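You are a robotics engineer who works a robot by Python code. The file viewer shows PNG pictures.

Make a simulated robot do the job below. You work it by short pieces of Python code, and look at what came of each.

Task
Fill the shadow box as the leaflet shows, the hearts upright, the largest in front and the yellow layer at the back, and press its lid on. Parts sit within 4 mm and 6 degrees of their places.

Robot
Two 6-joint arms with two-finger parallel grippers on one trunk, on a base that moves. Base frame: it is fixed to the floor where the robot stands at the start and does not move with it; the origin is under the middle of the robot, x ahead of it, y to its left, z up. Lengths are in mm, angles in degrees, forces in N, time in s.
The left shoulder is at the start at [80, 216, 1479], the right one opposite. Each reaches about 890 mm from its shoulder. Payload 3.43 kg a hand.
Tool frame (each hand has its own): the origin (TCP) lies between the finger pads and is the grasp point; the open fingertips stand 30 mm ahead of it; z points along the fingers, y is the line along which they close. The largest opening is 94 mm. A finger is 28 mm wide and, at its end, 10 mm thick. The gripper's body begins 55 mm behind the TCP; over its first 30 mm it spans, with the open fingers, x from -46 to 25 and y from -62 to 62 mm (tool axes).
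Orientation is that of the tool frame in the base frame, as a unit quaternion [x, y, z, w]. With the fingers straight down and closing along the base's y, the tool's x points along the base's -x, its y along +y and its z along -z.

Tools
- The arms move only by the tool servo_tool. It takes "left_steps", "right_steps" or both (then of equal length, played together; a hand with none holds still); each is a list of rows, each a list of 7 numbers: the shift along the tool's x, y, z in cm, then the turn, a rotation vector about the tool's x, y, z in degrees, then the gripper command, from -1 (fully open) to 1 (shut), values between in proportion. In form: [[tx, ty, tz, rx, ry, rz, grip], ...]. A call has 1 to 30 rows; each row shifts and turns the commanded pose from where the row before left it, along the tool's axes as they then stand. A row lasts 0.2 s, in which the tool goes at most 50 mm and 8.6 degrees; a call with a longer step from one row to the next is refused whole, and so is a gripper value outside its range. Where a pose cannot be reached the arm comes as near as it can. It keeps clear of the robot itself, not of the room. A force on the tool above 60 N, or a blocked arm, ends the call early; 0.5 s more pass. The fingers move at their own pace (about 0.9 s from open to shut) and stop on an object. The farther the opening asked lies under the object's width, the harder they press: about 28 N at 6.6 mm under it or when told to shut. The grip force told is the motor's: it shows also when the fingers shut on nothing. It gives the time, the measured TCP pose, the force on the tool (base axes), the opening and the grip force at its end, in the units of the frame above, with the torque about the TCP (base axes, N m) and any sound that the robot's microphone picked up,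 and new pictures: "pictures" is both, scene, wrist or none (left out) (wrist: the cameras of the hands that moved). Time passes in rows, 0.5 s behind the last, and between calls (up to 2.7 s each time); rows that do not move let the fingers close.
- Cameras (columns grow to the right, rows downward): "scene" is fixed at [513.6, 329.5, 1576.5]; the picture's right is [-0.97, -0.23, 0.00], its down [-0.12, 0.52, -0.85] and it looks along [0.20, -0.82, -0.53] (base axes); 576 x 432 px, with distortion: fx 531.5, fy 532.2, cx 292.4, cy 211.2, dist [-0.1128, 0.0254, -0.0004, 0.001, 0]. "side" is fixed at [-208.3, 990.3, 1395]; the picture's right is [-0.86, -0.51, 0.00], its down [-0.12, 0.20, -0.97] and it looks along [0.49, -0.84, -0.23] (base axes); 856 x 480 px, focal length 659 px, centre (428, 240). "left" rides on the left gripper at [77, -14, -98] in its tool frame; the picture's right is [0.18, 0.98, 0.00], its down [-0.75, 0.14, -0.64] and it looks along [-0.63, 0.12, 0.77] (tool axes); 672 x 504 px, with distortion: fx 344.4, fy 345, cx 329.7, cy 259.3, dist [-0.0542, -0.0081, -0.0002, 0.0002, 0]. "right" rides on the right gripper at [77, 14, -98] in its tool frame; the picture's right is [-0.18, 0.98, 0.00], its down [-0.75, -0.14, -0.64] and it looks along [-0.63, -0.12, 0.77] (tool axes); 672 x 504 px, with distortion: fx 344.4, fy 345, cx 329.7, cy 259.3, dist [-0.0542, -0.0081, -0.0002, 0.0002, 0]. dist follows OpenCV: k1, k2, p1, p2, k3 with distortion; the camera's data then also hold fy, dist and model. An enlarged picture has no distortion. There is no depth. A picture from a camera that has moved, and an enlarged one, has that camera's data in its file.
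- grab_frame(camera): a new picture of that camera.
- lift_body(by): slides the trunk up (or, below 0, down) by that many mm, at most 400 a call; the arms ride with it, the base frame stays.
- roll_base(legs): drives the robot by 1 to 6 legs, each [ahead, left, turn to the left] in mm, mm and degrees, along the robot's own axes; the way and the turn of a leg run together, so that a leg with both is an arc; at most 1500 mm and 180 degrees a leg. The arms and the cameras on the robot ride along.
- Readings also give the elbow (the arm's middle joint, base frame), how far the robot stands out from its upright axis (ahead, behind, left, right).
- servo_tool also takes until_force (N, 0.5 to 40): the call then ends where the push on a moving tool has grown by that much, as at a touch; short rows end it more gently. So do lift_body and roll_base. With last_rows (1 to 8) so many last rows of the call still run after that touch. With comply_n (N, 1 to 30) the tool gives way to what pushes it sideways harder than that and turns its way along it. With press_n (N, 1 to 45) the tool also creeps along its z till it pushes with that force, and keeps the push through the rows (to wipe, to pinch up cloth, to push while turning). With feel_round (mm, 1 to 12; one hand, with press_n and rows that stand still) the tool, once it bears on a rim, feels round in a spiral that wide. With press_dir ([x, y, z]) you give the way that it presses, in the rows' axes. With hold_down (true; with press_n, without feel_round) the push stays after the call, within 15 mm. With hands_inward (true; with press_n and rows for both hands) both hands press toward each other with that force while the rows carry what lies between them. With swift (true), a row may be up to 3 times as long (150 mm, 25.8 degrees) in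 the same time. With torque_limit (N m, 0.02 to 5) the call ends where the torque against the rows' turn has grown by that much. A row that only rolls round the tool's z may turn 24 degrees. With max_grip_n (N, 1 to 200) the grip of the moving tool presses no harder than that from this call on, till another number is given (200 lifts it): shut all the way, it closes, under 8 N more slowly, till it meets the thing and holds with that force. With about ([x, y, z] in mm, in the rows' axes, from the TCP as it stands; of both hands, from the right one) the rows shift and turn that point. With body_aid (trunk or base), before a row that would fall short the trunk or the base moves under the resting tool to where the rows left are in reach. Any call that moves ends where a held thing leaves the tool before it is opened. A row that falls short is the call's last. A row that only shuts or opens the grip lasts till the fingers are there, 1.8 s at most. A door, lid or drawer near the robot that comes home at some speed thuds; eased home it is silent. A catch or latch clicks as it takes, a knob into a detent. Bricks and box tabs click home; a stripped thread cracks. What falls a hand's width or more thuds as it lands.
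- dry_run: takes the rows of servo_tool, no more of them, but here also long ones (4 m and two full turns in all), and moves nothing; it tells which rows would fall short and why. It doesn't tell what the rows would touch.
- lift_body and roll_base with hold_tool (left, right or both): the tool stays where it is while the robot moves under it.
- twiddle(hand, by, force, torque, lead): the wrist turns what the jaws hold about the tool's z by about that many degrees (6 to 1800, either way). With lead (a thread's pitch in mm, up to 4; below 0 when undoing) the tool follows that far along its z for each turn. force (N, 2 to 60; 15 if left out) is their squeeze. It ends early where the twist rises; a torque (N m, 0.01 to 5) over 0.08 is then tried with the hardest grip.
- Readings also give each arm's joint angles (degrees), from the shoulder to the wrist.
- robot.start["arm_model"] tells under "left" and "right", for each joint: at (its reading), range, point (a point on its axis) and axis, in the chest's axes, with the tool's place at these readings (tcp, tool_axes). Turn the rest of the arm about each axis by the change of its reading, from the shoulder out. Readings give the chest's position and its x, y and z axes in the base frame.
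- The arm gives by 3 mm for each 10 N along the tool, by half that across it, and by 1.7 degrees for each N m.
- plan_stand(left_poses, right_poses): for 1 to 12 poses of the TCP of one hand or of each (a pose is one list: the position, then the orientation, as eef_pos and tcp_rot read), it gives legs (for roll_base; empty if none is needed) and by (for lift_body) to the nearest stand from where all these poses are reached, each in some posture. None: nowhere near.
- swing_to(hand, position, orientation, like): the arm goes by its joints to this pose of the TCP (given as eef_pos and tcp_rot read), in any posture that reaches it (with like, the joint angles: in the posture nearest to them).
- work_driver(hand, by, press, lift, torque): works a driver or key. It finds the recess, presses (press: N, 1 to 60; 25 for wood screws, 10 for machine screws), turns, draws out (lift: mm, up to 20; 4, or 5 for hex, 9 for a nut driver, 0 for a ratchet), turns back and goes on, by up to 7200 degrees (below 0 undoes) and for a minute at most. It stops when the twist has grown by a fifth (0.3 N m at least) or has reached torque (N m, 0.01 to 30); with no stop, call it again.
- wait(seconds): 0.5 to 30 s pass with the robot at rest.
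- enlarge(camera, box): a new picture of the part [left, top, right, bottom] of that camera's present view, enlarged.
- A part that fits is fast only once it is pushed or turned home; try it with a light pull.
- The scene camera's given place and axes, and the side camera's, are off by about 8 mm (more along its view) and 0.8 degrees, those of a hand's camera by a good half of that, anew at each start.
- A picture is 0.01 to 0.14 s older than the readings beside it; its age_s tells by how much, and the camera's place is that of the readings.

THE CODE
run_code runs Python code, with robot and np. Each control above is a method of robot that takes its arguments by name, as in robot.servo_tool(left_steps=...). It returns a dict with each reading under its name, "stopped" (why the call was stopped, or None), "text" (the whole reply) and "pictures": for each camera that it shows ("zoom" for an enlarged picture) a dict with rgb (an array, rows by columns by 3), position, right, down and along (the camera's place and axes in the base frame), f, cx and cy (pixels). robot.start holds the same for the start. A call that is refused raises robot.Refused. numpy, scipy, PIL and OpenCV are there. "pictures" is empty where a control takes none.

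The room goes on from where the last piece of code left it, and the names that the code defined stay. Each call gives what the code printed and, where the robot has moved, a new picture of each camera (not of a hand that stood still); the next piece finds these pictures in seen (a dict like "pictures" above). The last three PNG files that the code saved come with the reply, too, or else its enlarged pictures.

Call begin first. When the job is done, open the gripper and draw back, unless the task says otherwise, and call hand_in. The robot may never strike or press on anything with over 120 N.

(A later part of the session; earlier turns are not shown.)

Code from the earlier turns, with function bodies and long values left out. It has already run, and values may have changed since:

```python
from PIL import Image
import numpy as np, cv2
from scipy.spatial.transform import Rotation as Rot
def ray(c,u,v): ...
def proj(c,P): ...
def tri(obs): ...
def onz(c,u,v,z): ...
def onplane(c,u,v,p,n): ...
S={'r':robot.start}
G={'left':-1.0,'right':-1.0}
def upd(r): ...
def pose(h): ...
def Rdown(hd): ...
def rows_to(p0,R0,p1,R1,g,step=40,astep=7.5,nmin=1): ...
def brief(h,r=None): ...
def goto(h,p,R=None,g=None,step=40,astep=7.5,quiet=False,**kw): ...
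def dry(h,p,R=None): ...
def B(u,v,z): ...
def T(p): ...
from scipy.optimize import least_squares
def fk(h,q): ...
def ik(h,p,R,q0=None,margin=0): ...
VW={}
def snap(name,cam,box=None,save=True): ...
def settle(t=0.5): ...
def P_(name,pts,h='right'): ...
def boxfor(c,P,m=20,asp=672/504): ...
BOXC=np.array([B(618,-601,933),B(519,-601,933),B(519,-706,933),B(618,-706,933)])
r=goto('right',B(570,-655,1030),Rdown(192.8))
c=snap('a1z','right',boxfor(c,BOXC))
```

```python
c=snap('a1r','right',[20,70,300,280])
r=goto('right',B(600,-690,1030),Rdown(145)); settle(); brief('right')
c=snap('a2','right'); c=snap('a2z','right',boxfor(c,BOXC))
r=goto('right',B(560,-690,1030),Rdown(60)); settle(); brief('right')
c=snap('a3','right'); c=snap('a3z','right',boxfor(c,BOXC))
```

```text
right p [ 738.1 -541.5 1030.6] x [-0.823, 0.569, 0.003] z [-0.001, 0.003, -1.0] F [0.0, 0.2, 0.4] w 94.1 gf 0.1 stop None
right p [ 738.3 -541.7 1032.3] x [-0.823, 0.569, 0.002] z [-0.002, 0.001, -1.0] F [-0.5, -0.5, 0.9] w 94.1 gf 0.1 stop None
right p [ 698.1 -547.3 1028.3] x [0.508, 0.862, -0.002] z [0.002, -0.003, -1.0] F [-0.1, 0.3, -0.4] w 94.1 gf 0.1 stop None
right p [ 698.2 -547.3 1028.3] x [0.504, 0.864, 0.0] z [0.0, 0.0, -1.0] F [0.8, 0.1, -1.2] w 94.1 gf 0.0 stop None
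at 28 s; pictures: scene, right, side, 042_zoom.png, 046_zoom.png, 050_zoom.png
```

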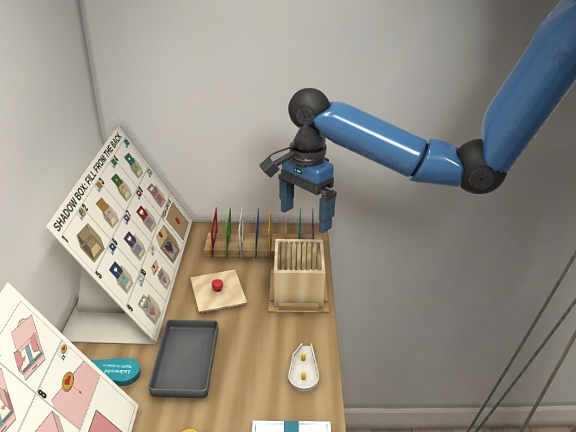

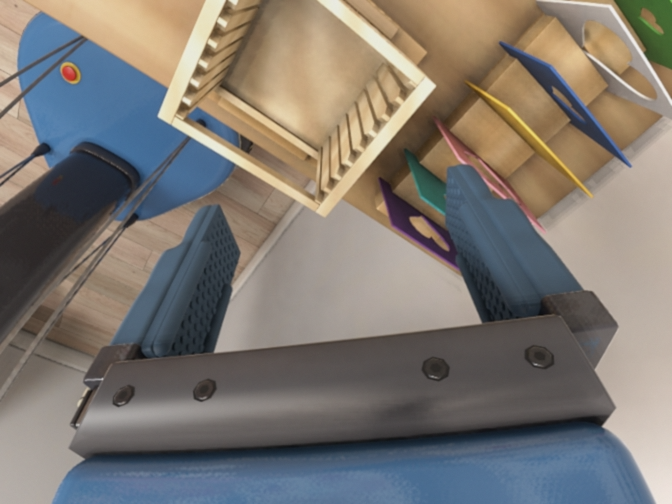

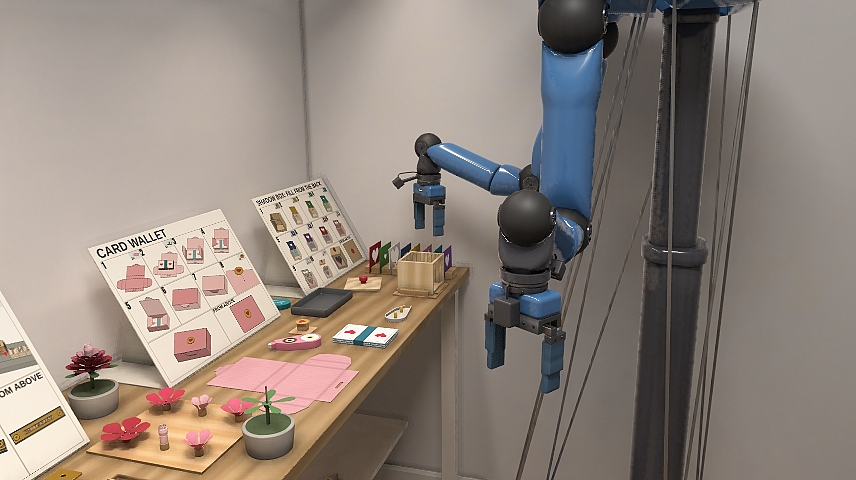

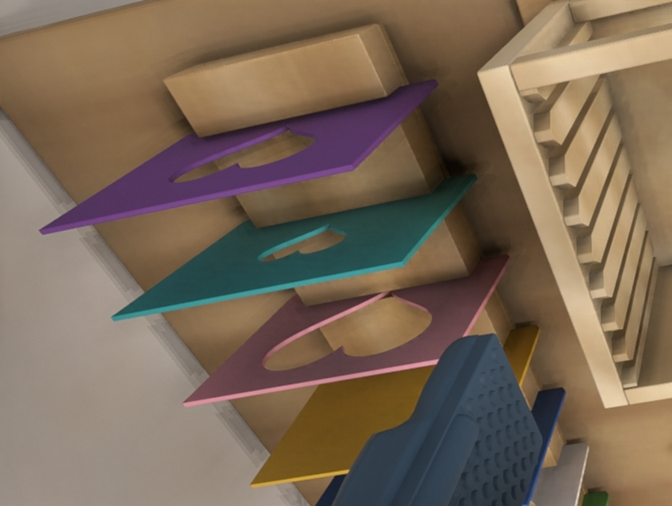

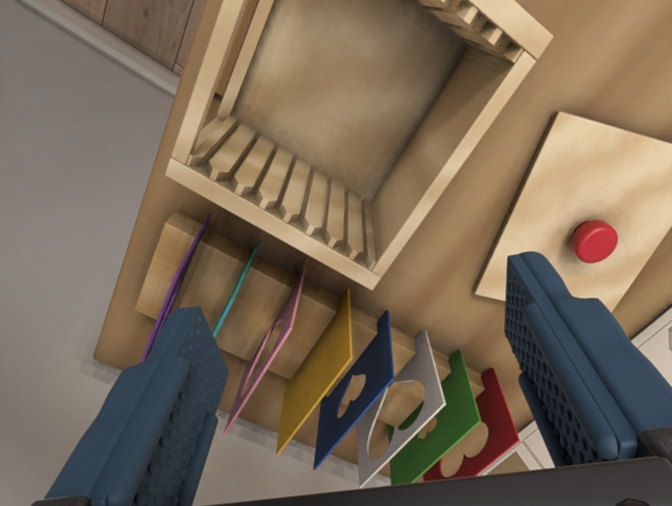

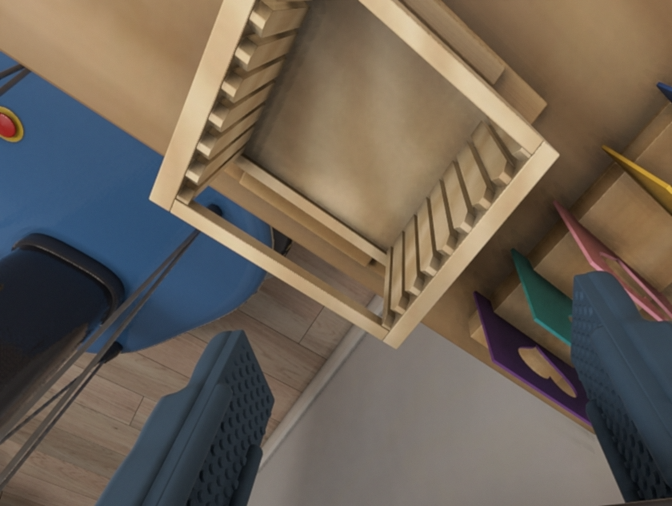

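```python
RK=lambda u0,u1:np.array([B(u0,-740,926),B(u1,-740,926),B(u0,-845,926),B(u1,-845,926),B(u0,-740,845),B(u1,-740,845)])
r=goto('right',B(575,-760,1030),Rdown(102.8)); settle(); brief('right')
c=snap('b0','right'); c=snap('b0z','right',boxfor(c,RK(520,660)))
r=goto('right',B(640,-760,1030),Rdown(102.8)); settle(); brief('right')
c=snap('b1','right'); c=snap('b1z','right',boxfor(c,RK(530,740),5))
r=upd(robot.lift_body(by=-25))
r=goto('right',B(700,-760,1030),Rdown(102.8)); settle(); brief('right')
c=snap('b2','right'); c=snap('b2z','right',boxfor(c,RK(610,750)))
```

```text
right p [ 730.7 -613.9 1031.5] x [-0.222, 0.975, 0.004] z [-0.002, 0.004, -1.0] F [-0.2, 0.0, -0.3] w 94.1 gf 0.0 stop None
right p [ 730.5 -613.4 1031.7] x [-0.218, 0.976, 0.0] z [0.0, 0.0, -1.0] F [0.6, 0.1, 0.0] w 94.1 gf 0.1 stop None
right p [ 790.8 -599.5 1031.4] x [-0.226, 0.974, 0.0] z [-0.003, -0.0, -1.0] F [0.5, -0.4, -0.3] w 94.1 gf 0.1 stop None
right p [ 791.9 -598.2 1028.1] x [-0.226, 0.974, 0.0] z [-0.003, -0.0, -1.0] F [0.0, 0.0, -0.3] w 94.1 gf 0.0 stop None
right p [ 852.5 -586.2 1027.3] x [-0.221, 0.975, -0.001] z [0.006, 0.001, -1.0] F [-0.1, 1.0, 0.0] w 94.1 gf 0.1 stop None
right p [ 852.  -586.3 1027.6] x [-0.221, 0.975, -0.001] z [0.006, 0.001, -1.0] F [0.5, 0.1, 0.1] w 94.1 gf 0.1 stop None
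at 34 s; pictures: scene, right, left, side, 055_zoom.png, 059_zoom.png, 064_zoom.png
```

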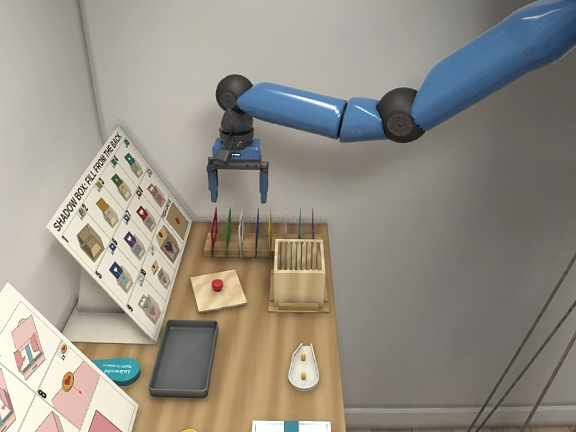

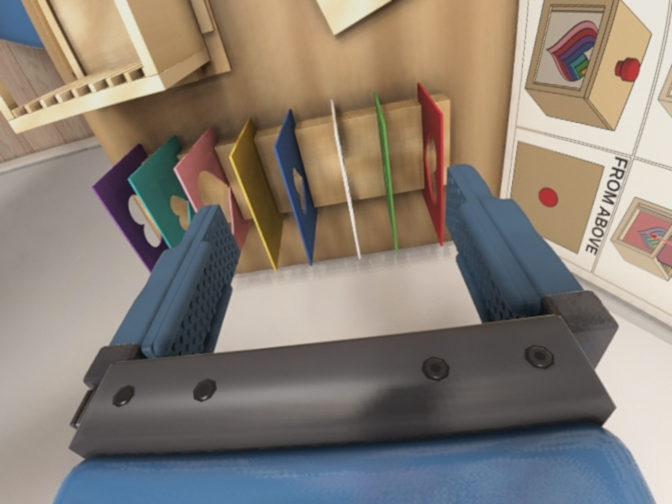

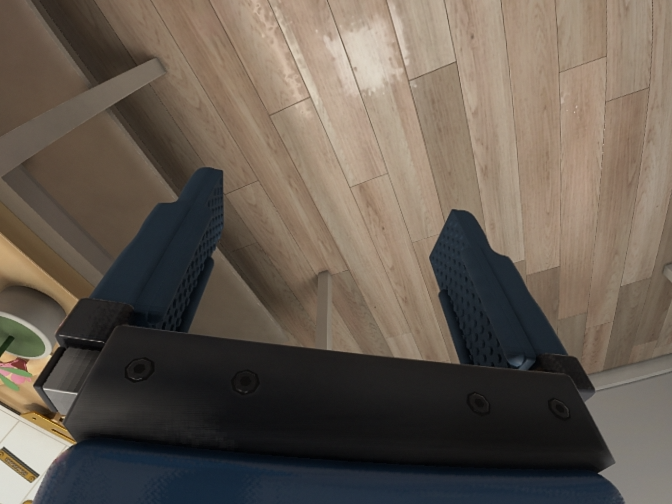

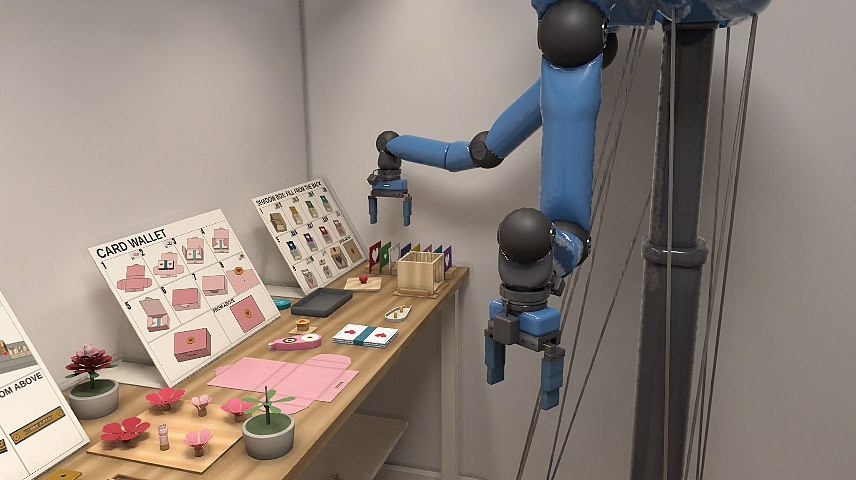

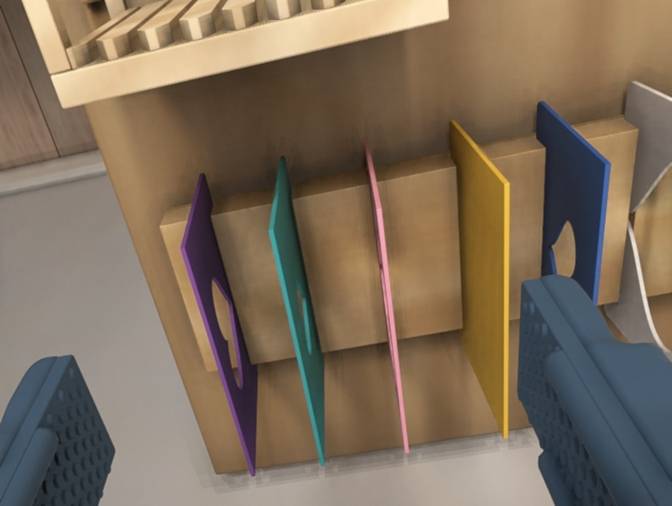

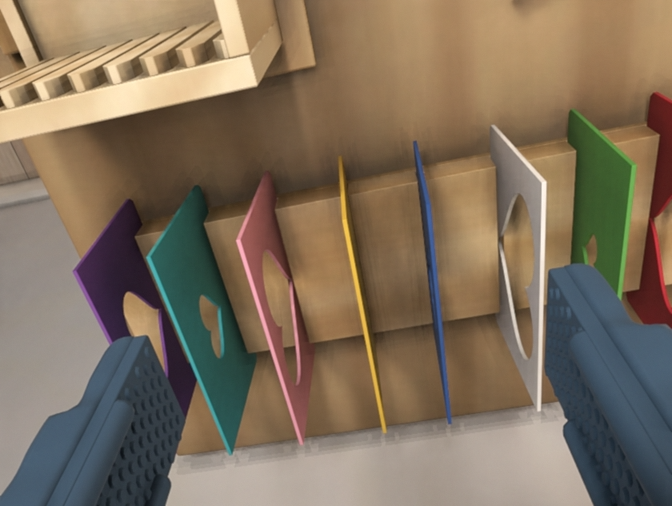

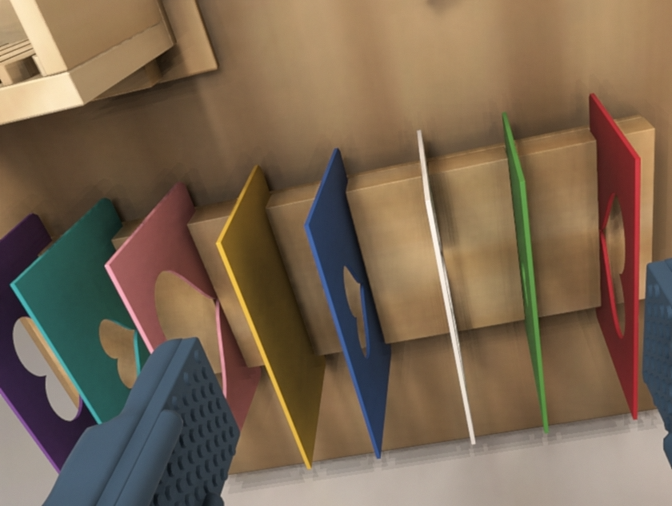

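```python
OBS={'a0z':{'FN':(92,144),'BN':(495,48),'BF':(512,457),'FF':(224,502)},
'a1z':{'FF':(130,176),'FN':(583,76),'BN':(581,432),'BF':(249,485)},
'a1r':{'FF':(478,72),'BF':(611,406),'pun':(354,166),'puf':(41,232),'ten':(403,262),'tef':(113,318),'pif':(185,403),'yef':(252,484)},
'a2z':{'FF':(166,176),'BF':(373,289),'BN':(552,37),'yen':(351,359),'yef':(277,452),'bln':(392,380),'blf':(315,468),'whn':(444,404),'whf':(362,485),'grn':(480,424),'ren':(518,442),'pif':(225,432)},
'a3z':{'FN':(150,198),'FF':(396,348),'BF':(559,154),'pun':(493,361),'ten':(535,319)},
'b0z':{'FF':(63,108),'BF':(448,18),'pun':(184,249),'puf':(252,475),'ten':(272,231),'tef':(322,464),'pin':(379,208),'pif':(406,452),'yen':(506,183),'yef':(505,438),'bln':(607,163)},
'b1z':{'BF':(257,86),'pun':(76,271),'ten':(150,258),'tef':(230,453),'pin':(239,240),'pif':(302,443),'yen':(345,221),'yef':(384,432),'bln':(429,204),'blf':(449,423),'whn':(544,181),'whf':(539,409),'grn':(634,166)},
'b2z':{'BF':(80,105),'ten':(13,286),'pin':(108,265),'yen':(219,243),'yef':(309,468),'bln':(308,224),'blf':(378,458),'whf':(473,443),'grn':(523,178),'grf':(546,431),'ren':(638,155),'ref':(635,417)}}
def camR(c): return np.stack([c['right'],c['down'],c['along']],1)
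# nominal mount from the views
ms=[(VW[n]['tR'].T@(VW[n]['position']-VW[n]['tp']),VW[n]['tR'].T@camR(VW[n])) for n in ['a0','a1','a2','a3','b0','b1','b2']]
for m in ms: print(m[0],Rot.from_matrix(m[1]).as_rotvec(degrees=True))
print(seen['right']['right'].tolist(),seen['right']['position'].tolist())
M0p=np.array([77,14,-98.]);M0R=Rot.from_matrix([m[1] for m in ms]).mean().as_matrix()
def toolpose(c):
    # average of the TCP reading and the camera-place reading
    R2=camR(c)@M0R.T; R=Rot.from_matrix([R2,c['tR']]).mean().as_matrix()
    p2=c['position']-R2@M0p
    return (p2+c['tp'])/2,R
def mkcam(c,mount,dv=np.zeros(6),tp=None):
    p,R=toolpose(c) if tp is None else tp
    p=p+dv[:3];R=Rot.from_rotvec(dv[3:],degrees=True).as_matrix()@R
    Rc=R@M0R@Rot.from_rotvec(mount[3:],degrees=True).as_matrix()
    d=dict(c);d['position']=p+R@(M0p+mount[:3]);d['right'],d['down'],d['along']=Rc.T
    return d
def bundle(OBS,grp,extra=None):
    names=sorted({k for o in OBS.values() for k in o});gs=sorted(set(grp.values()))
    P0=[]
    for k in names:
        ob=[(VW[n],*o[k]) for n,o in OBS.items() if k in o]
        P0.append(tri(ob)[0] if len(ob)>1 else onz(*ob[0],926))
    TP={n:toolpose(VW[n]) for n in OBS}
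    def un(x): return x[:6],{g:x[6+6*i:12+6*i] for i,g in enumerate(gs)},dict(zip(names,x[6+6*len(gs):].reshape(-1,3)))
    def f(x):
        m,dv,P=un(x);r=[m[:3]/4,m[3:]/0.5]
        for g in gs:r+=[dv[g][:3]/0.8,dv[g][3:]/0.15]
        for n,o in OBS.items():
            c=mkcam(VW[n],m,dv[grp[n]],TP[n]);r.append(((proj(c,[P[k] for k in o])-np.array(list(o.values())))/1.0).ravel())
        if extra:r.append(extra(P))
        return np.concatenate(r)
    s=least_squares(f,np.r_[np.zeros(6+6*len(gs)),np.ravel(P0)],loss='soft_l1')
    m,dv,P=un(s.x);cov=np.linalg.inv(s.jac.T@s.jac)
    print('mount',m,'sd',np.sqrt(np.diag(cov))[:6],'cost',s.cost)
    for g in gs:print(g,dv[g])
    return m,dv,P
grp={n:n[:2] for n in OBS}
def extra(P):
    return np.array([(P[k][2]-P['yen'][2])/0.5 for k in P if len(k)==3]+[(P[k][2]-P['BF'][2])/0.2 for k in P if len(k)==2])
MOUNT,DV,PT=bundle(OBS,grp,extra)
for k in PT:print(k,T(PT[k]))
```

```text
[ 76.77  14.55 -99.82] [-28.94 -34.73  95.94]
[ 76.61  15.02 -99.  ] [-29.01 -34.83  96.16]
[ 78.22  16.26 -97.86] [-28.93 -34.79  96.05]
[ 77.05  14.8  -98.1 ] [-28.95 -34.77  96.06]
[ 76.7   13.96 -97.8 ] [-28.93 -34.99  96.02]
[  76.77   13.64 -100.31] [-28.93 -34.79  96.12]
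[ 76.16  15.76 -98.66] [-28.78 -35.    96.18]
[0.9994, 0.0343, 0.0034] [850.0, -508.6, 1126.3]
mount [ 3.1  -1.43 -0.01 -0.02 -0.14 -0.3 ] sd [0.91 0.94 4.   0.19 0.23 0.26] cost 36.04455610194705
a0 [-0.2   0.11 -0.7   0.    0.04  0.11]
a1 [ 0.22 -0.49  0.23  0.09 -0.05  0.04]
a2 [ 0.17  0.73  0.38 -0.1   0.05 -0.06]
a3 [ 0.04 -0.4   0.07  0.01 -0.01  0.03]
b0 [-0.49  0.44 -0.28  0.1   0.02  0.01]
b1 [ 0.16 -0.05  0.82 -0.05  0.    0.03]
b2 [ 0.04 -0.21 -0.5   0.03 -0.06 -0.2 ]
BF [ 621.16 -707.77  935.61]
BN [ 619.57 -595.8   935.61]
FF [ 521.94 -709.28  935.63]
FN [ 520.83 -597.18  935.62]
blf [ 667.44 -848.8   925.19]
bln [ 666.91 -753.35  924.79]
grf [ 733.15 -847.87  925.09]
grn [ 732.62 -752.32  925.13]
pif [ 601.72 -849.69  924.91]
pin [ 600.92 -754.06  924.95]
puf [ 540.38 -850.45  925.36]
pun [ 539.45 -755.02  925.09]
ref [ 766.35 -847.39  925.09]
ren [ 765.48 -751.58  925.15]
tef [ 568.47 -849.91  925.28]
ten [ 567.59 -754.89  924.98]
whf [ 705.4  -847.72  925.23]
whn [ 704.37 -752.4   925.15]
yef [ 639.05 -849.28  925.04]
yen [ 638.31 -753.78  925.09]
at 34 s; pictures: none, as the robot has not moved
```

```python
TH=np.radians(13.6);U=np.array([np.cos(TH),np.sin(TH),0]);V=np.array([-np.sin(TH),np.cos(TH),0]);HD=103.6
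for k in PT:print(k,T(PT[k]))
def CC(n): return mkcam(VW[n],MOUNT,DV.get(n[:2],np.zeros(6)))
def rect(c,o,ex,ey,xr,yr,s=8,grid=10):
    xs=np.arange(xr[0],xr[1],np.sign(xr[1]-xr[0])/s);ys=np.arange(yr[0],yr[1],np.sign(yr[1]-yr[0])/s)
    X,Y=np.meshgrid(xs,ys);P=o+X.reshape(-1,1)*ex+Y.reshape(-1,1)*ey
    uv=projf(c,P).reshape(*X.shape,2).astype(np.float32)
    im=cv2.remap(np.ascontiguousarray(c['rgb']),uv[...,0],uv[...,1],cv2.INTER_CUBIC)
    for x in range(int(np.ceil(min(xr)/grid))*grid,int(max(xr)),grid):
        i=int(round(abs(x-xr[0])*s));cv2.line(im,(i,0),(i,10),(255,0,0),1);cv2.putText(im,str(x),(i-12,22),0,0.35,(255,0,0),1)
    for y in range(int(np.ceil(min(yr)/grid))*grid,int(max(yr)),grid):
        i=int(round(abs(y-yr[0])*s));cv2.line(im,(0,i),(10,i),(255,0,0),1);cv2.putText(im,str(y),(12,i+4),0,0.35,(255,0,0),1)
    return im
def projf(c,P):
    P=np.atleast_2d(P)-np.array(c['position']);z=P@c['along'];x=P@c['right']/z;y=P@c['down']/z
    d=c.get('dist')
    if d is not None:
        r2=x*x+y*y;k=1+d[0]*r2+d[1]*r2*r2
        x,y=x*k+2*d[2]*x*y+d[3]*(r2+2*x*x),y*k+d[2]*(r2+2*y*y)+2*d[3]*x*y
    return np.stack([c['f']*x+c['cx'],c.get('fy',c['f'])*y+c['cy']],1)
Z=np.array([0,0,1.])
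def save(n,im): Image.fromarray(im).save(n)
save('r1.png',rect(CC('a0z'),935.6*Z,U,V,(505,620),(-598,-723),s=7))
save('r2.png',rect(CC('a1z'),935.6*Z,U,V,(505,620),(-598,-723),s=7))
save('r3.png',rect(CC('a1r'),T(PT['pun'])[0]*U,V,Z,(-750,-870),(935,830),s=7))
```

```text
BF [ 611.22 -716.38  935.61]
BN [ 611.19 -604.39  935.61]
FF [ 511.98 -716.5   935.63]
FN [ 512.44 -604.39  935.62]
blf [ 655.52 -858.04  925.19]
bln [ 656.33 -762.59  924.79]
grf [ 721.24 -858.03  925.09]
grn [ 722.04 -762.48  925.13]
pif [ 589.79 -858.01  924.91]
pin [ 590.33 -762.38  924.95]
puf [ 528.46 -857.91  925.36]
pun [ 528.85 -762.48  925.09]
ref [ 754.44 -858.01  925.09]
ren [ 754.91 -762.2   925.15]
tef [ 556.54 -857.76  925.28]
ten [ 556.99 -762.74  924.98]
whf [ 693.5  -857.48  925.23]
whn [ 693.79 -762.16  925.15]
yef [ 627.13 -858.12  925.04]
yen [ 627.73 -762.62  925.09]
at 34 s; pictures: r1.png, r2.png, r3.png
```

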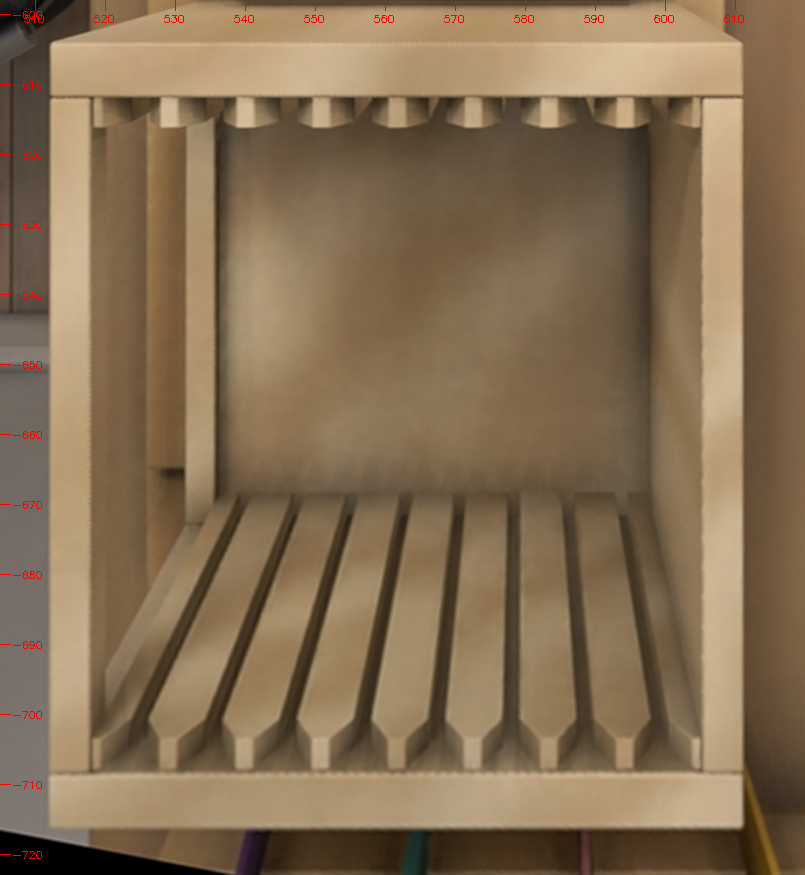

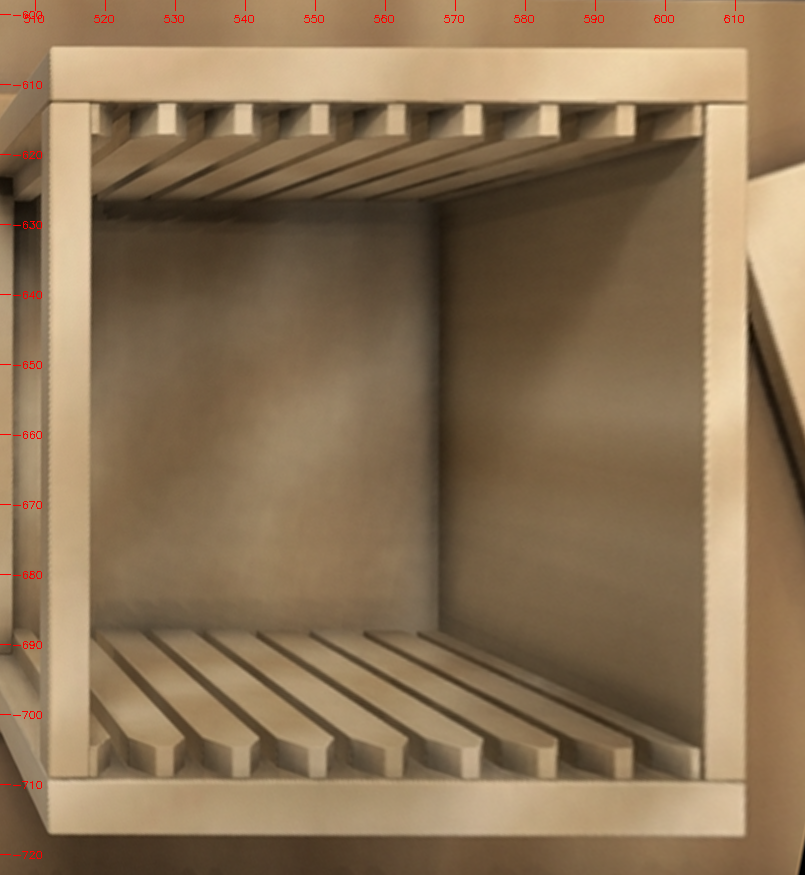

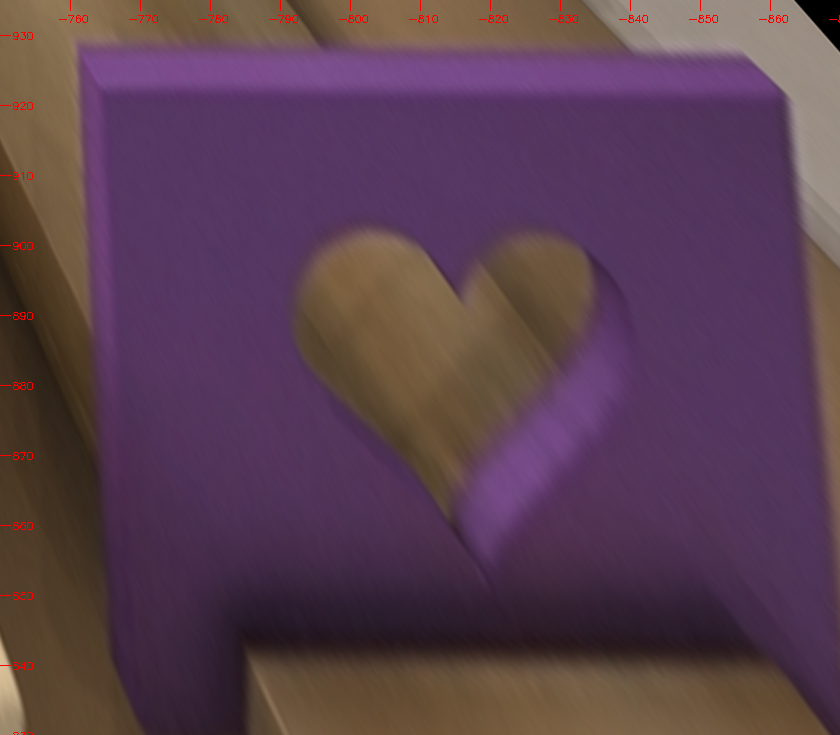

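```python
def grip(h,w,n=1,**kw):
    G[h]=float(np.clip(1-2*w/94,-1,1))
    r=upd(robot.servo_tool(**{h+'_steps':[[0,0,0,0,0,0,G[h]]]*n},**kw)); brief(h,r); return r
c=snap('f0L','right',[160,185,280,275])
c=snap('f0R','right',[420,150,540,240])
grip('right',18);settle()
c=snap('f1','right',[270,160,420,272])
```

```text
right p [ 852.8 -586.8 1029.2] x [-0.221, 0.975, -0.001] z [0.006, 0.001, -1.0] F [-0.3, 1.2, 0.4] w 17.6 gf 0.0 stop None
at 36 s; pictures: scene, right, side, 066_zoom.png, 067_zoom.png, 070_zoom.png
```

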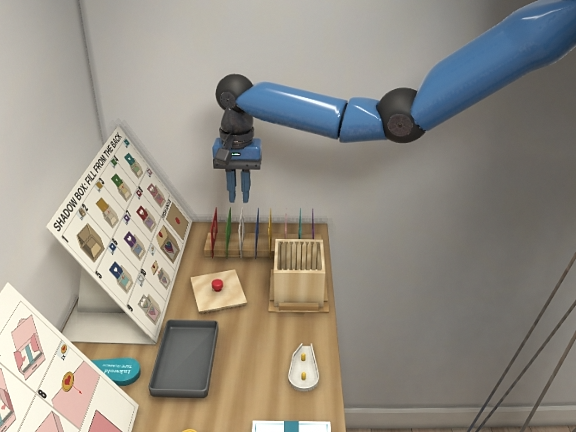

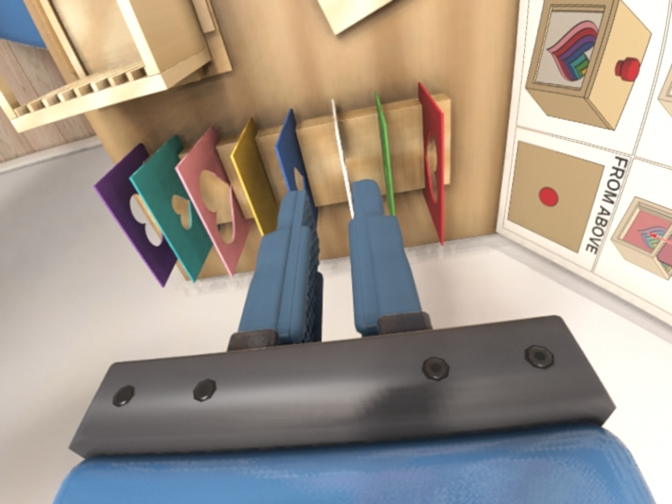

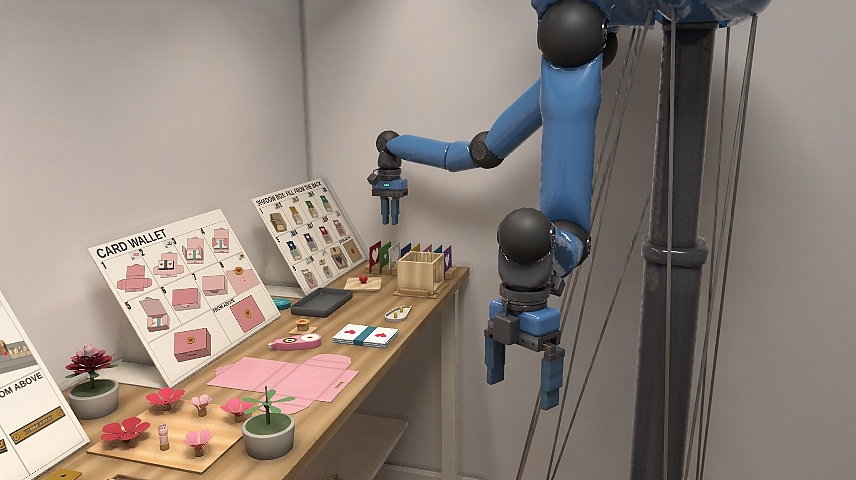

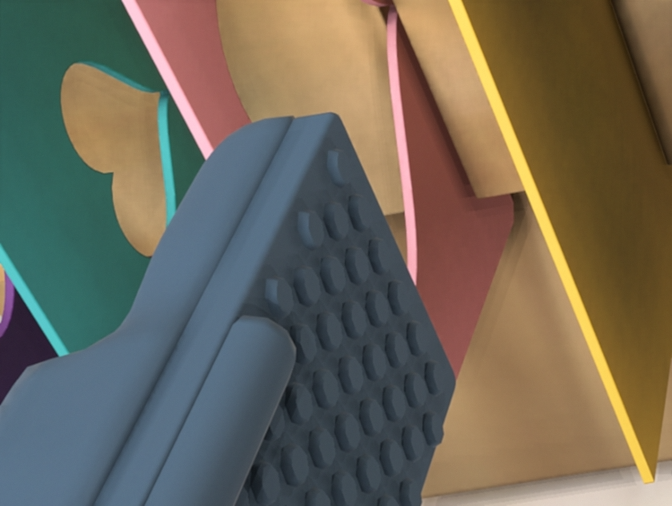

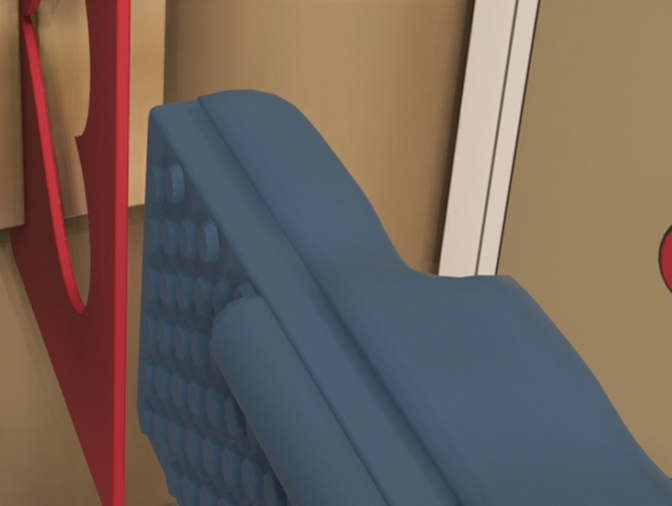

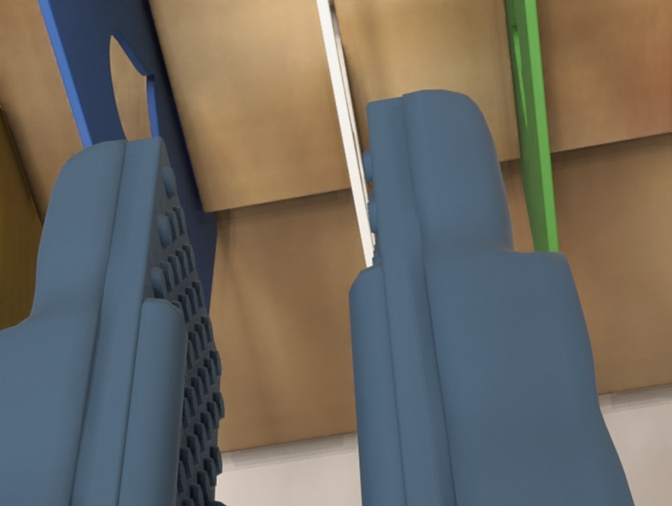

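```python
def toolcam(c,mount=None,shift=np.zeros(3)):
    return mkcam(c,MOUNT if mount is None else mount,tp=(np.array(shift,float),np.eye(3)))
d=(94.1-17.6)/2
print('L',tri([(toolcam(VW['f0L'],shift=[0,d,0]),336,114),(toolcam(VW['f1']),162,138)]))
print('R',tri([(toolcam(VW['f0R'],shift=[0,-d,0]),152,108),(toolcam(VW['f1']),368,103)]))
print(onz(toolcam(VW['f0L']),336,114,30),onz(toolcam(VW['f0R']),152,108,30),onz(toolcam(VW['f0L']),455,380,30),onz(toolcam(VW['f0R']),138,425,30))
# heights
def tt(name,*o):
    P,e=tri([(CC(n),u,v) for n,u,v in o]);print(name,T(P),e)
tt('floor back far',('a0z',447,329),('a1z',296,353),('a2z',371,200),('a3z',484,120))
tt('yellow low near',('b0z',453,122),('b1z',341,157),('b2z',259,166),('a2z',348,290))
tt('blue low near',('b0z',541,102),('b1z',416,142),('b2z',337,149),('a2z',387,311))
tt('holder corner',('b1z',315,66),('b2z',217,69),('a3z',547,103))
tt('table corner',('b0z',217,472),('a2z',94,357),('a0r',137,427))
tt('lid corner',('a2z',475,294),('a0',505,146),('a1',303,258),('b2',334,34))
tt('lid corner2',('a2z',559,111),('a0',468,7),('a1',407,218))
tt('lid corner3',('a0',628,92),('a1',345,312))
tt('knob top',('a0',567,56),('a1',373,279),('a2z',596,243))
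```

```text
L (array([ 14.01, -10.26,  29.39]), [0.0, 0.0])
R (array([13.87,  9.04, 29.69]), [0.0, 0.0])
[ 13.73 -48.79  30.  ] [13.65 47.38 30.  ] [-13.42 -48.86  30.  ] [-15.03  47.24  30.  ]
floor back far [ 600.74 -702.05  862.17] [1.7, 0.9, 2.5, 1.7]
yellow low near [ 625.84 -763.5   847.7 ] [0.1, 0.5, 0.4, 0.6]
blue low near [ 658.45 -763.41  847.64] [0.4, 0.3, 0.0, 0.7]
holder corner [ 621.87 -727.78  843.62] [0.3, 0.3, 0.3]
table corner [ 487.81 -921.42  842.12] [0.6, 0.5, 0.2]
lid corner [ 701.41 -720.31  849.01] [0.3, 1.2, 1.1, 0.3]
lid corner2 [ 661.31 -613.15  864.02] [1.7, 1.2, 1.1]
lid corner3 [ 801.34 -692.24  842.77] [0.8, 0.8]
knob top [ 731.31 -651.78  864.97] [0.2, 0.4, 0.3]
at 36 s; pictures: none, as the robot has not moved
```

```python
cp=T(CC('a0z')['position']);print(cp,'floor z',cp[2]-(cp[2]-935.6)*(cp[1]+704.1)/(cp[1]+668.3))
LAY={'yellow':627.4,'green':721.6,'teal':556.8,'blue':655.9,'purple':528.7,'red':754.7,'pink':590.1,'white':693.6}
ORDER=['yellow','green','teal','blue','purple','red','pink','white']
SLOT={k:599.7-10.87*i for i,k in enumerate(ORDER)}
LV=-810.2;BV=-660.4;LTOP=925.0;BTOP=935.6
RD=Rdown(HD)
r=goto('right',B(LAY['yellow'],LV+10,1005),RD)
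r=upd(robot.lift_body(by=25))
r=goto('right',B(LAY['yellow'],LV,965),RD);settle();brief('right');print(T(pose('right')[0]))
c=snap('p','right');c=snap('pz','right',[200,20,460,215])
```

```text
[ 579.92 -584.7  1129.02] floor z 852.7730333151111
right p [ 797.  -631.6 1004.2] x [-0.236, 0.972, 0.0] z [-0.003, -0.0, -1.0] F [-0.2, 0.0, 0.3] w 17.6 gf 0.1 stop None
right p [ 801.4 -638.9  966.3] x [-0.233, 0.972, 0.004] z [-0.002, 0.004, -1.0] F [-0.3, -1.2, 0.5] w 17.6 gf 0.0 stop None
right p [ 801.3 -638.8  966.8] x [-0.233, 0.972, 0.003] z [-0.0, 0.003, -1.0] F [0.5, 0.2, -0.6] w 17.6 gf 0.1 stop None
[ 628.62 -809.31  966.8 ]
at 41 s; pictures: scene, right, left, side, 077_zoom.png
```

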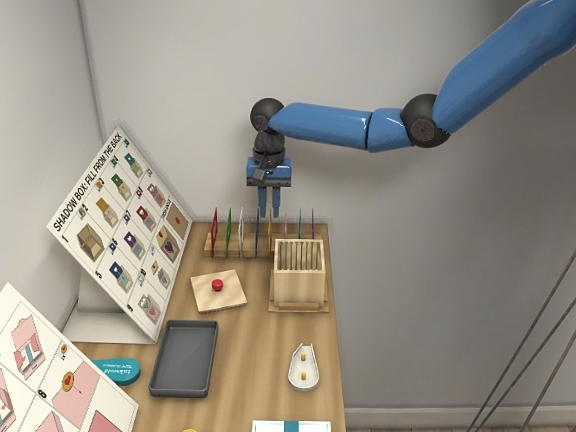

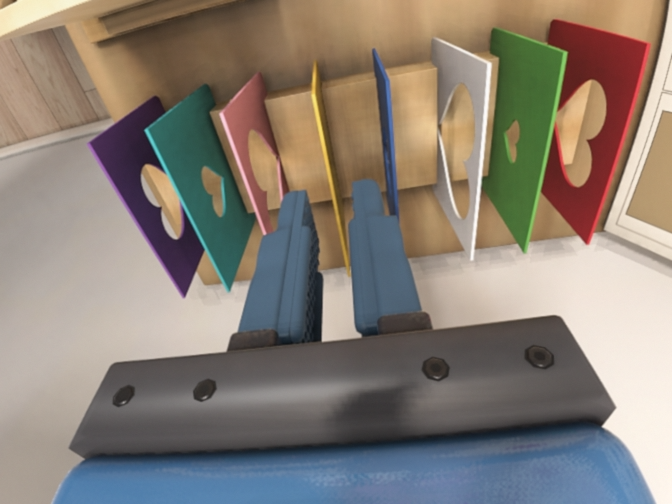

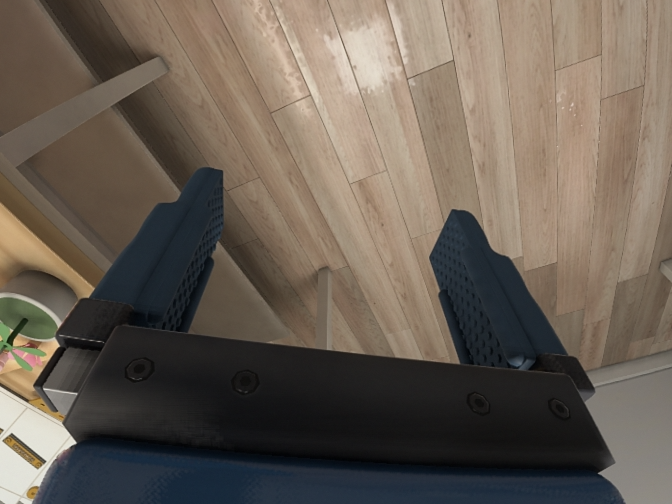

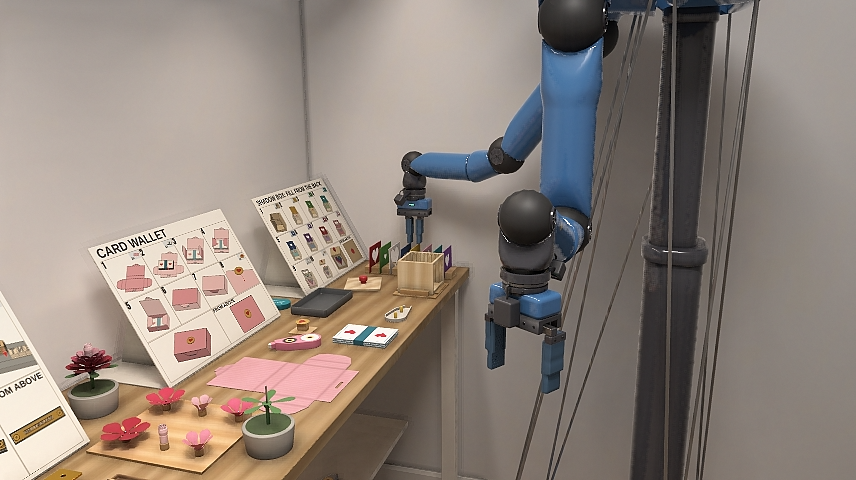

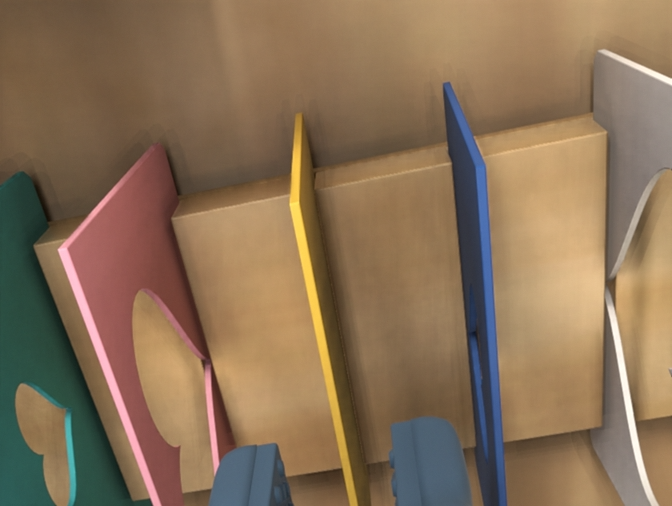

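```python
MOUNT_T=MOUNT.copy();MOUNT_T[1]+=0.65
def CW(n): return mkcam(VW[n],MOUNT)
def TC(n): return toolcam(VW[n],MOUNT_T)
print(T(toolpose(VW['pz'])[0]))
for uv in [(295.5,203),(352,500),(63,250),(483,167)]: print(T(onz(CW('pz'),*uv,LTOP)), onz(TC('pz'),*uv,toolpose(VW['pz'])[0][2]-LTOP))
# PnP of the tool from the layers' corners in the whole picture
def pnp(n,pts,prior=True):
    c=VW[n];tp=toolpose(c)
    def f(x):
        cc=mkcam(c,MOUNT_T,x,tp)
        return np.r_[((projf(cc,np.array([p for p,uv in pts]))-np.array([uv for p,uv in pts]))/0.7).ravel(),x[:3]/1.5,x[3:]/0.15]
    s=least_squares(f,np.zeros(6));x=s.x
    return tp[0]+x[:3],Rot.from_rotvec(x[3:],degrees=True).as_matrix()@tp[1],s.fun
p,R,res=pnp('p',[(PT['pun'],(89,144)),(PT['puf'],(184,297)),(PT['ten'],(146,130)),(PT['tef'],(229,292)),(PT['pin'],(222,111)),(PT['whn'],(489,63)),(PT['whf'],(471,260)),(PT['grn'],(565,52)),(PT['grf'],(526,252)),(PT['ren'],(646,42)),(PT['ref'],(588,244))])
print(T(p),T(R[:,0]),T(R[:,2]),res)
```

```text
[ 628.51 -809.24  967.01]
[ 628.08 -762.34  925.  ] [46.84  0.15 42.01]
[ 627.53 -816.21  925.  ] [-7.06 -0.37 42.01]
[ 590.45 -762.41  925.  ] [ 46.74 -37.47  42.01]
[ 656.6  -762.55  925.  ] [46.66 28.65 42.01]
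[ 627.79 -809.42  967.67] [-0.  1.  0.] [ 0.  0. -1.] [ 0.38 -0.73 -0.24  1.21  1.76  0.45 -1.36 -0.25 -0.39  2.62 -0.11 -1.58  0.53 -1.45 -0.03 -0.59 -2.93  0.59  2.91  0.   -1.58 -0.44 -0.43 -0.23
  0.44  1.18  0.36  0.3 ]
at 41 s; pictures: none, as the robot has not moved
```

```python
def rel(du=0,dv=0,dz=0,rot=(0,0,0),step=20,h='right',still=0,**kw):
    # table-frame shift for the tool in the RD orientation: tool x=+v, y=+u, z=down
    d=np.array([dv,du,-dz],float);n=int(max(1,np.ceil(np.linalg.norm(d)/step),np.ceil(np.linalg.norm(rot)/6)))
    rows=[[*(d/n/10).tolist(),*(np.array(rot)/n).tolist(),G[h]]]*n+[[0,0,0,0,0,0,G[h]]]*still
    r=upd(robot.servo_tool(**{h+'_steps':rows},**kw))
    p,R=pose(h);print('rel ->',T(p),'F(uvz)',T(r[h+'_force']),'M',T(r[h+'_moment']),'w',r[h+'_gripper_width'],'gf',r[h+'_gripper_force'],'stop',r['stopped'],[l for l in r['text'].split('\n') if 'sound' in l or 'heard' in l or 'short' in l])
    return r
r=rel(0,-0.9,-23.3,until_force=5,still=2)
r=grip('right',0,n=3)
settle();print(S['r']['text'])
c=snap('pz','right',[200,20,460,215])
c=snap('sz','scene',[220,170,330,260])
```

```text
rel -> [ 628.14 -810.02  943.5 ] F(uvz) [-1.05  0.36 -0.2 ] M [ 0.    0.02 -0.02] w 17.6 gf 0.0 stop None []
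right p [ 800.8 -640.2  943.7] x [-0.236, 0.972, 0.002] z [-0.004, 0.001, -1.0] F [-1.8, -0.4, 0.1] w 0.0 gf 28.3 stop None
time: 44.0
left_eef_pos: [121.6, 171.5, 1016.9]
left_tcp_rot: [-0.575, 0.818, 0.0, 0.0]
left_force: [-0.7, -0.5, -0.6]
left_mean force: [0.25, -0.23, -0.05]
left_moment: [-0.01, 0.01, 0.02]
left_gripper_width: 94.0
left_gripper_force: 0.0
left_joint angles: [87.0, -5.7, 0.0, 117.1, 0.1, -111.3, -29.2]
left_elbow: [174.3, -132.0, 1138.1]
right_eef_pos: [800.9, -640.2, 943.7]
right_tcp_rot: [0.618, 0.786, -0.001, -0.002]
right_force: [-2.1, -0.1, -0.3]
right_mean force: [-1.9, -0.49, 0.86]
right_moment: [-0.05, 0.17, 0.01]
right_gripper_width: 0.0
right_gripper_force: 27.7
right_joint angles: [21.3, 33.7, 0.0, 49.7, 0.0, -83.6, 67.5]
right_elbow: [492.4, -590.9, 1223.5]
trunk travel left (down, up): [-836.0, 4.0]
robot x, y, heading: [143.0, -362.5, 12.6]
stands out: [635.0, 367.0, 573.0, 462.0]
chest position: [141.0, -362.1, 1504.7]
chest axes: [[0.9766, 0.215, 0.0002], [-0.215, 0.9766, 0.0], [-0.0002, 0.0, 1.0]]
at 44 s; pictures: scene, right, side, 082_zoom.png, 083_zoom.png
```

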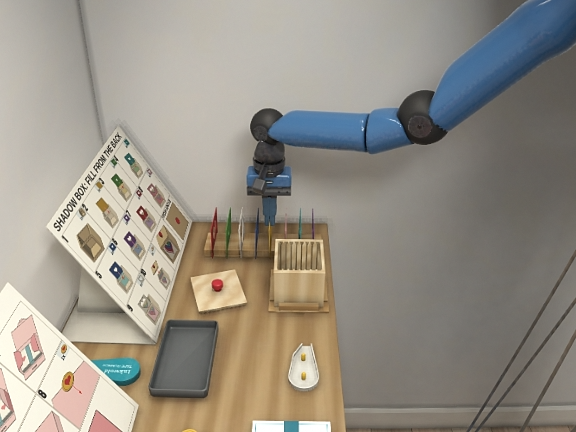

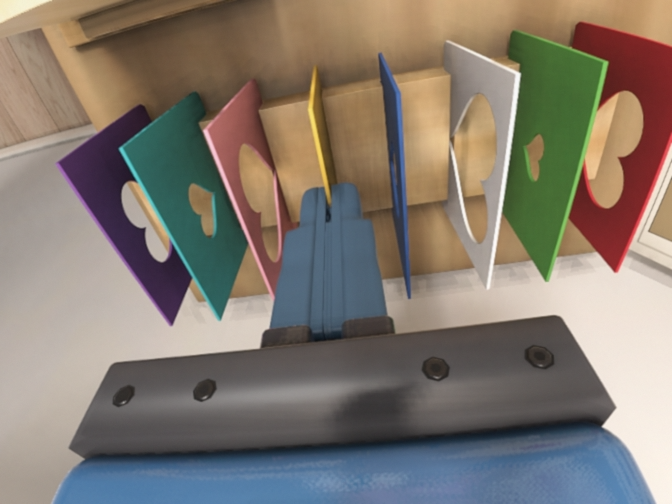

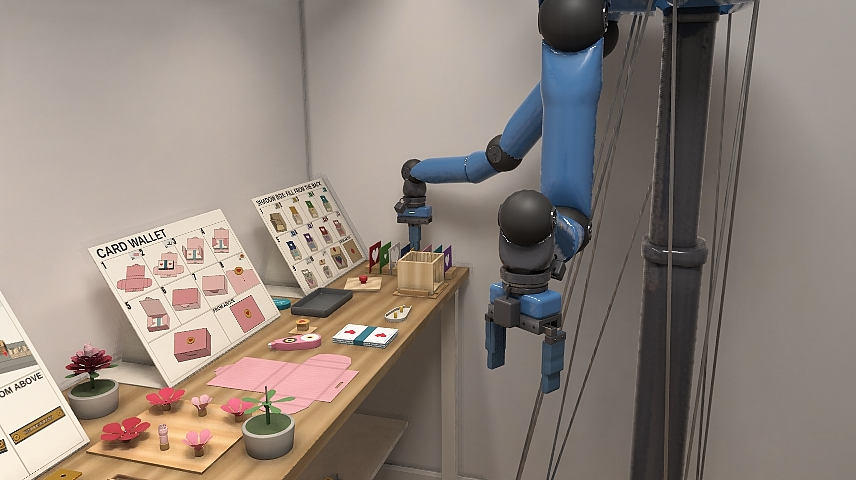

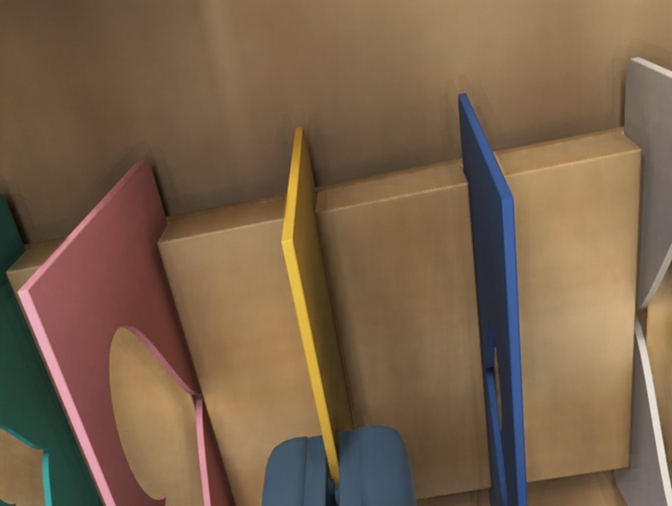

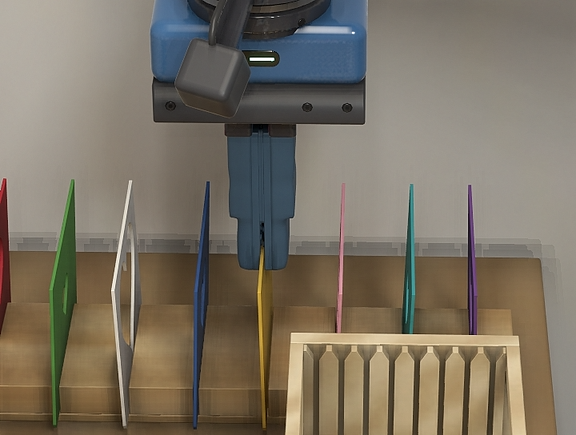

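```python
r=rel(-0.8,0,0,still=2)
r=rel(0,0,30,step=8,until_force=12)
r=rel(0,0,76,step=20,still=2)
settle()
c=snap('h','right');c=snap('hz','right',[230,20,430,270])
```

```text
rel -> [ 627.52 -810.48  943.7 ] F(uvz) [-0.91 -1.22  1.4 ] M [-0.    0.11  0.03] w 0.0 gf 27.7 stop None []
rel -> [ 625.46 -810.91  973.5 ] F(uvz) [-0.77 -0.22  0.9 ] M [-0.   -0.01  0.  ] w 0.0 gf 27.4 stop None []
rel -> [ 629.46 -810.54 1049.1 ] F(uvz) [ 0.17 -0.14 -0.2 ] M [ 0.01 -0.02 -0.02] w 0.0 gf 27.9 stop None []
at 48 s; pictures: scene, right, side, 090_zoom.png
```

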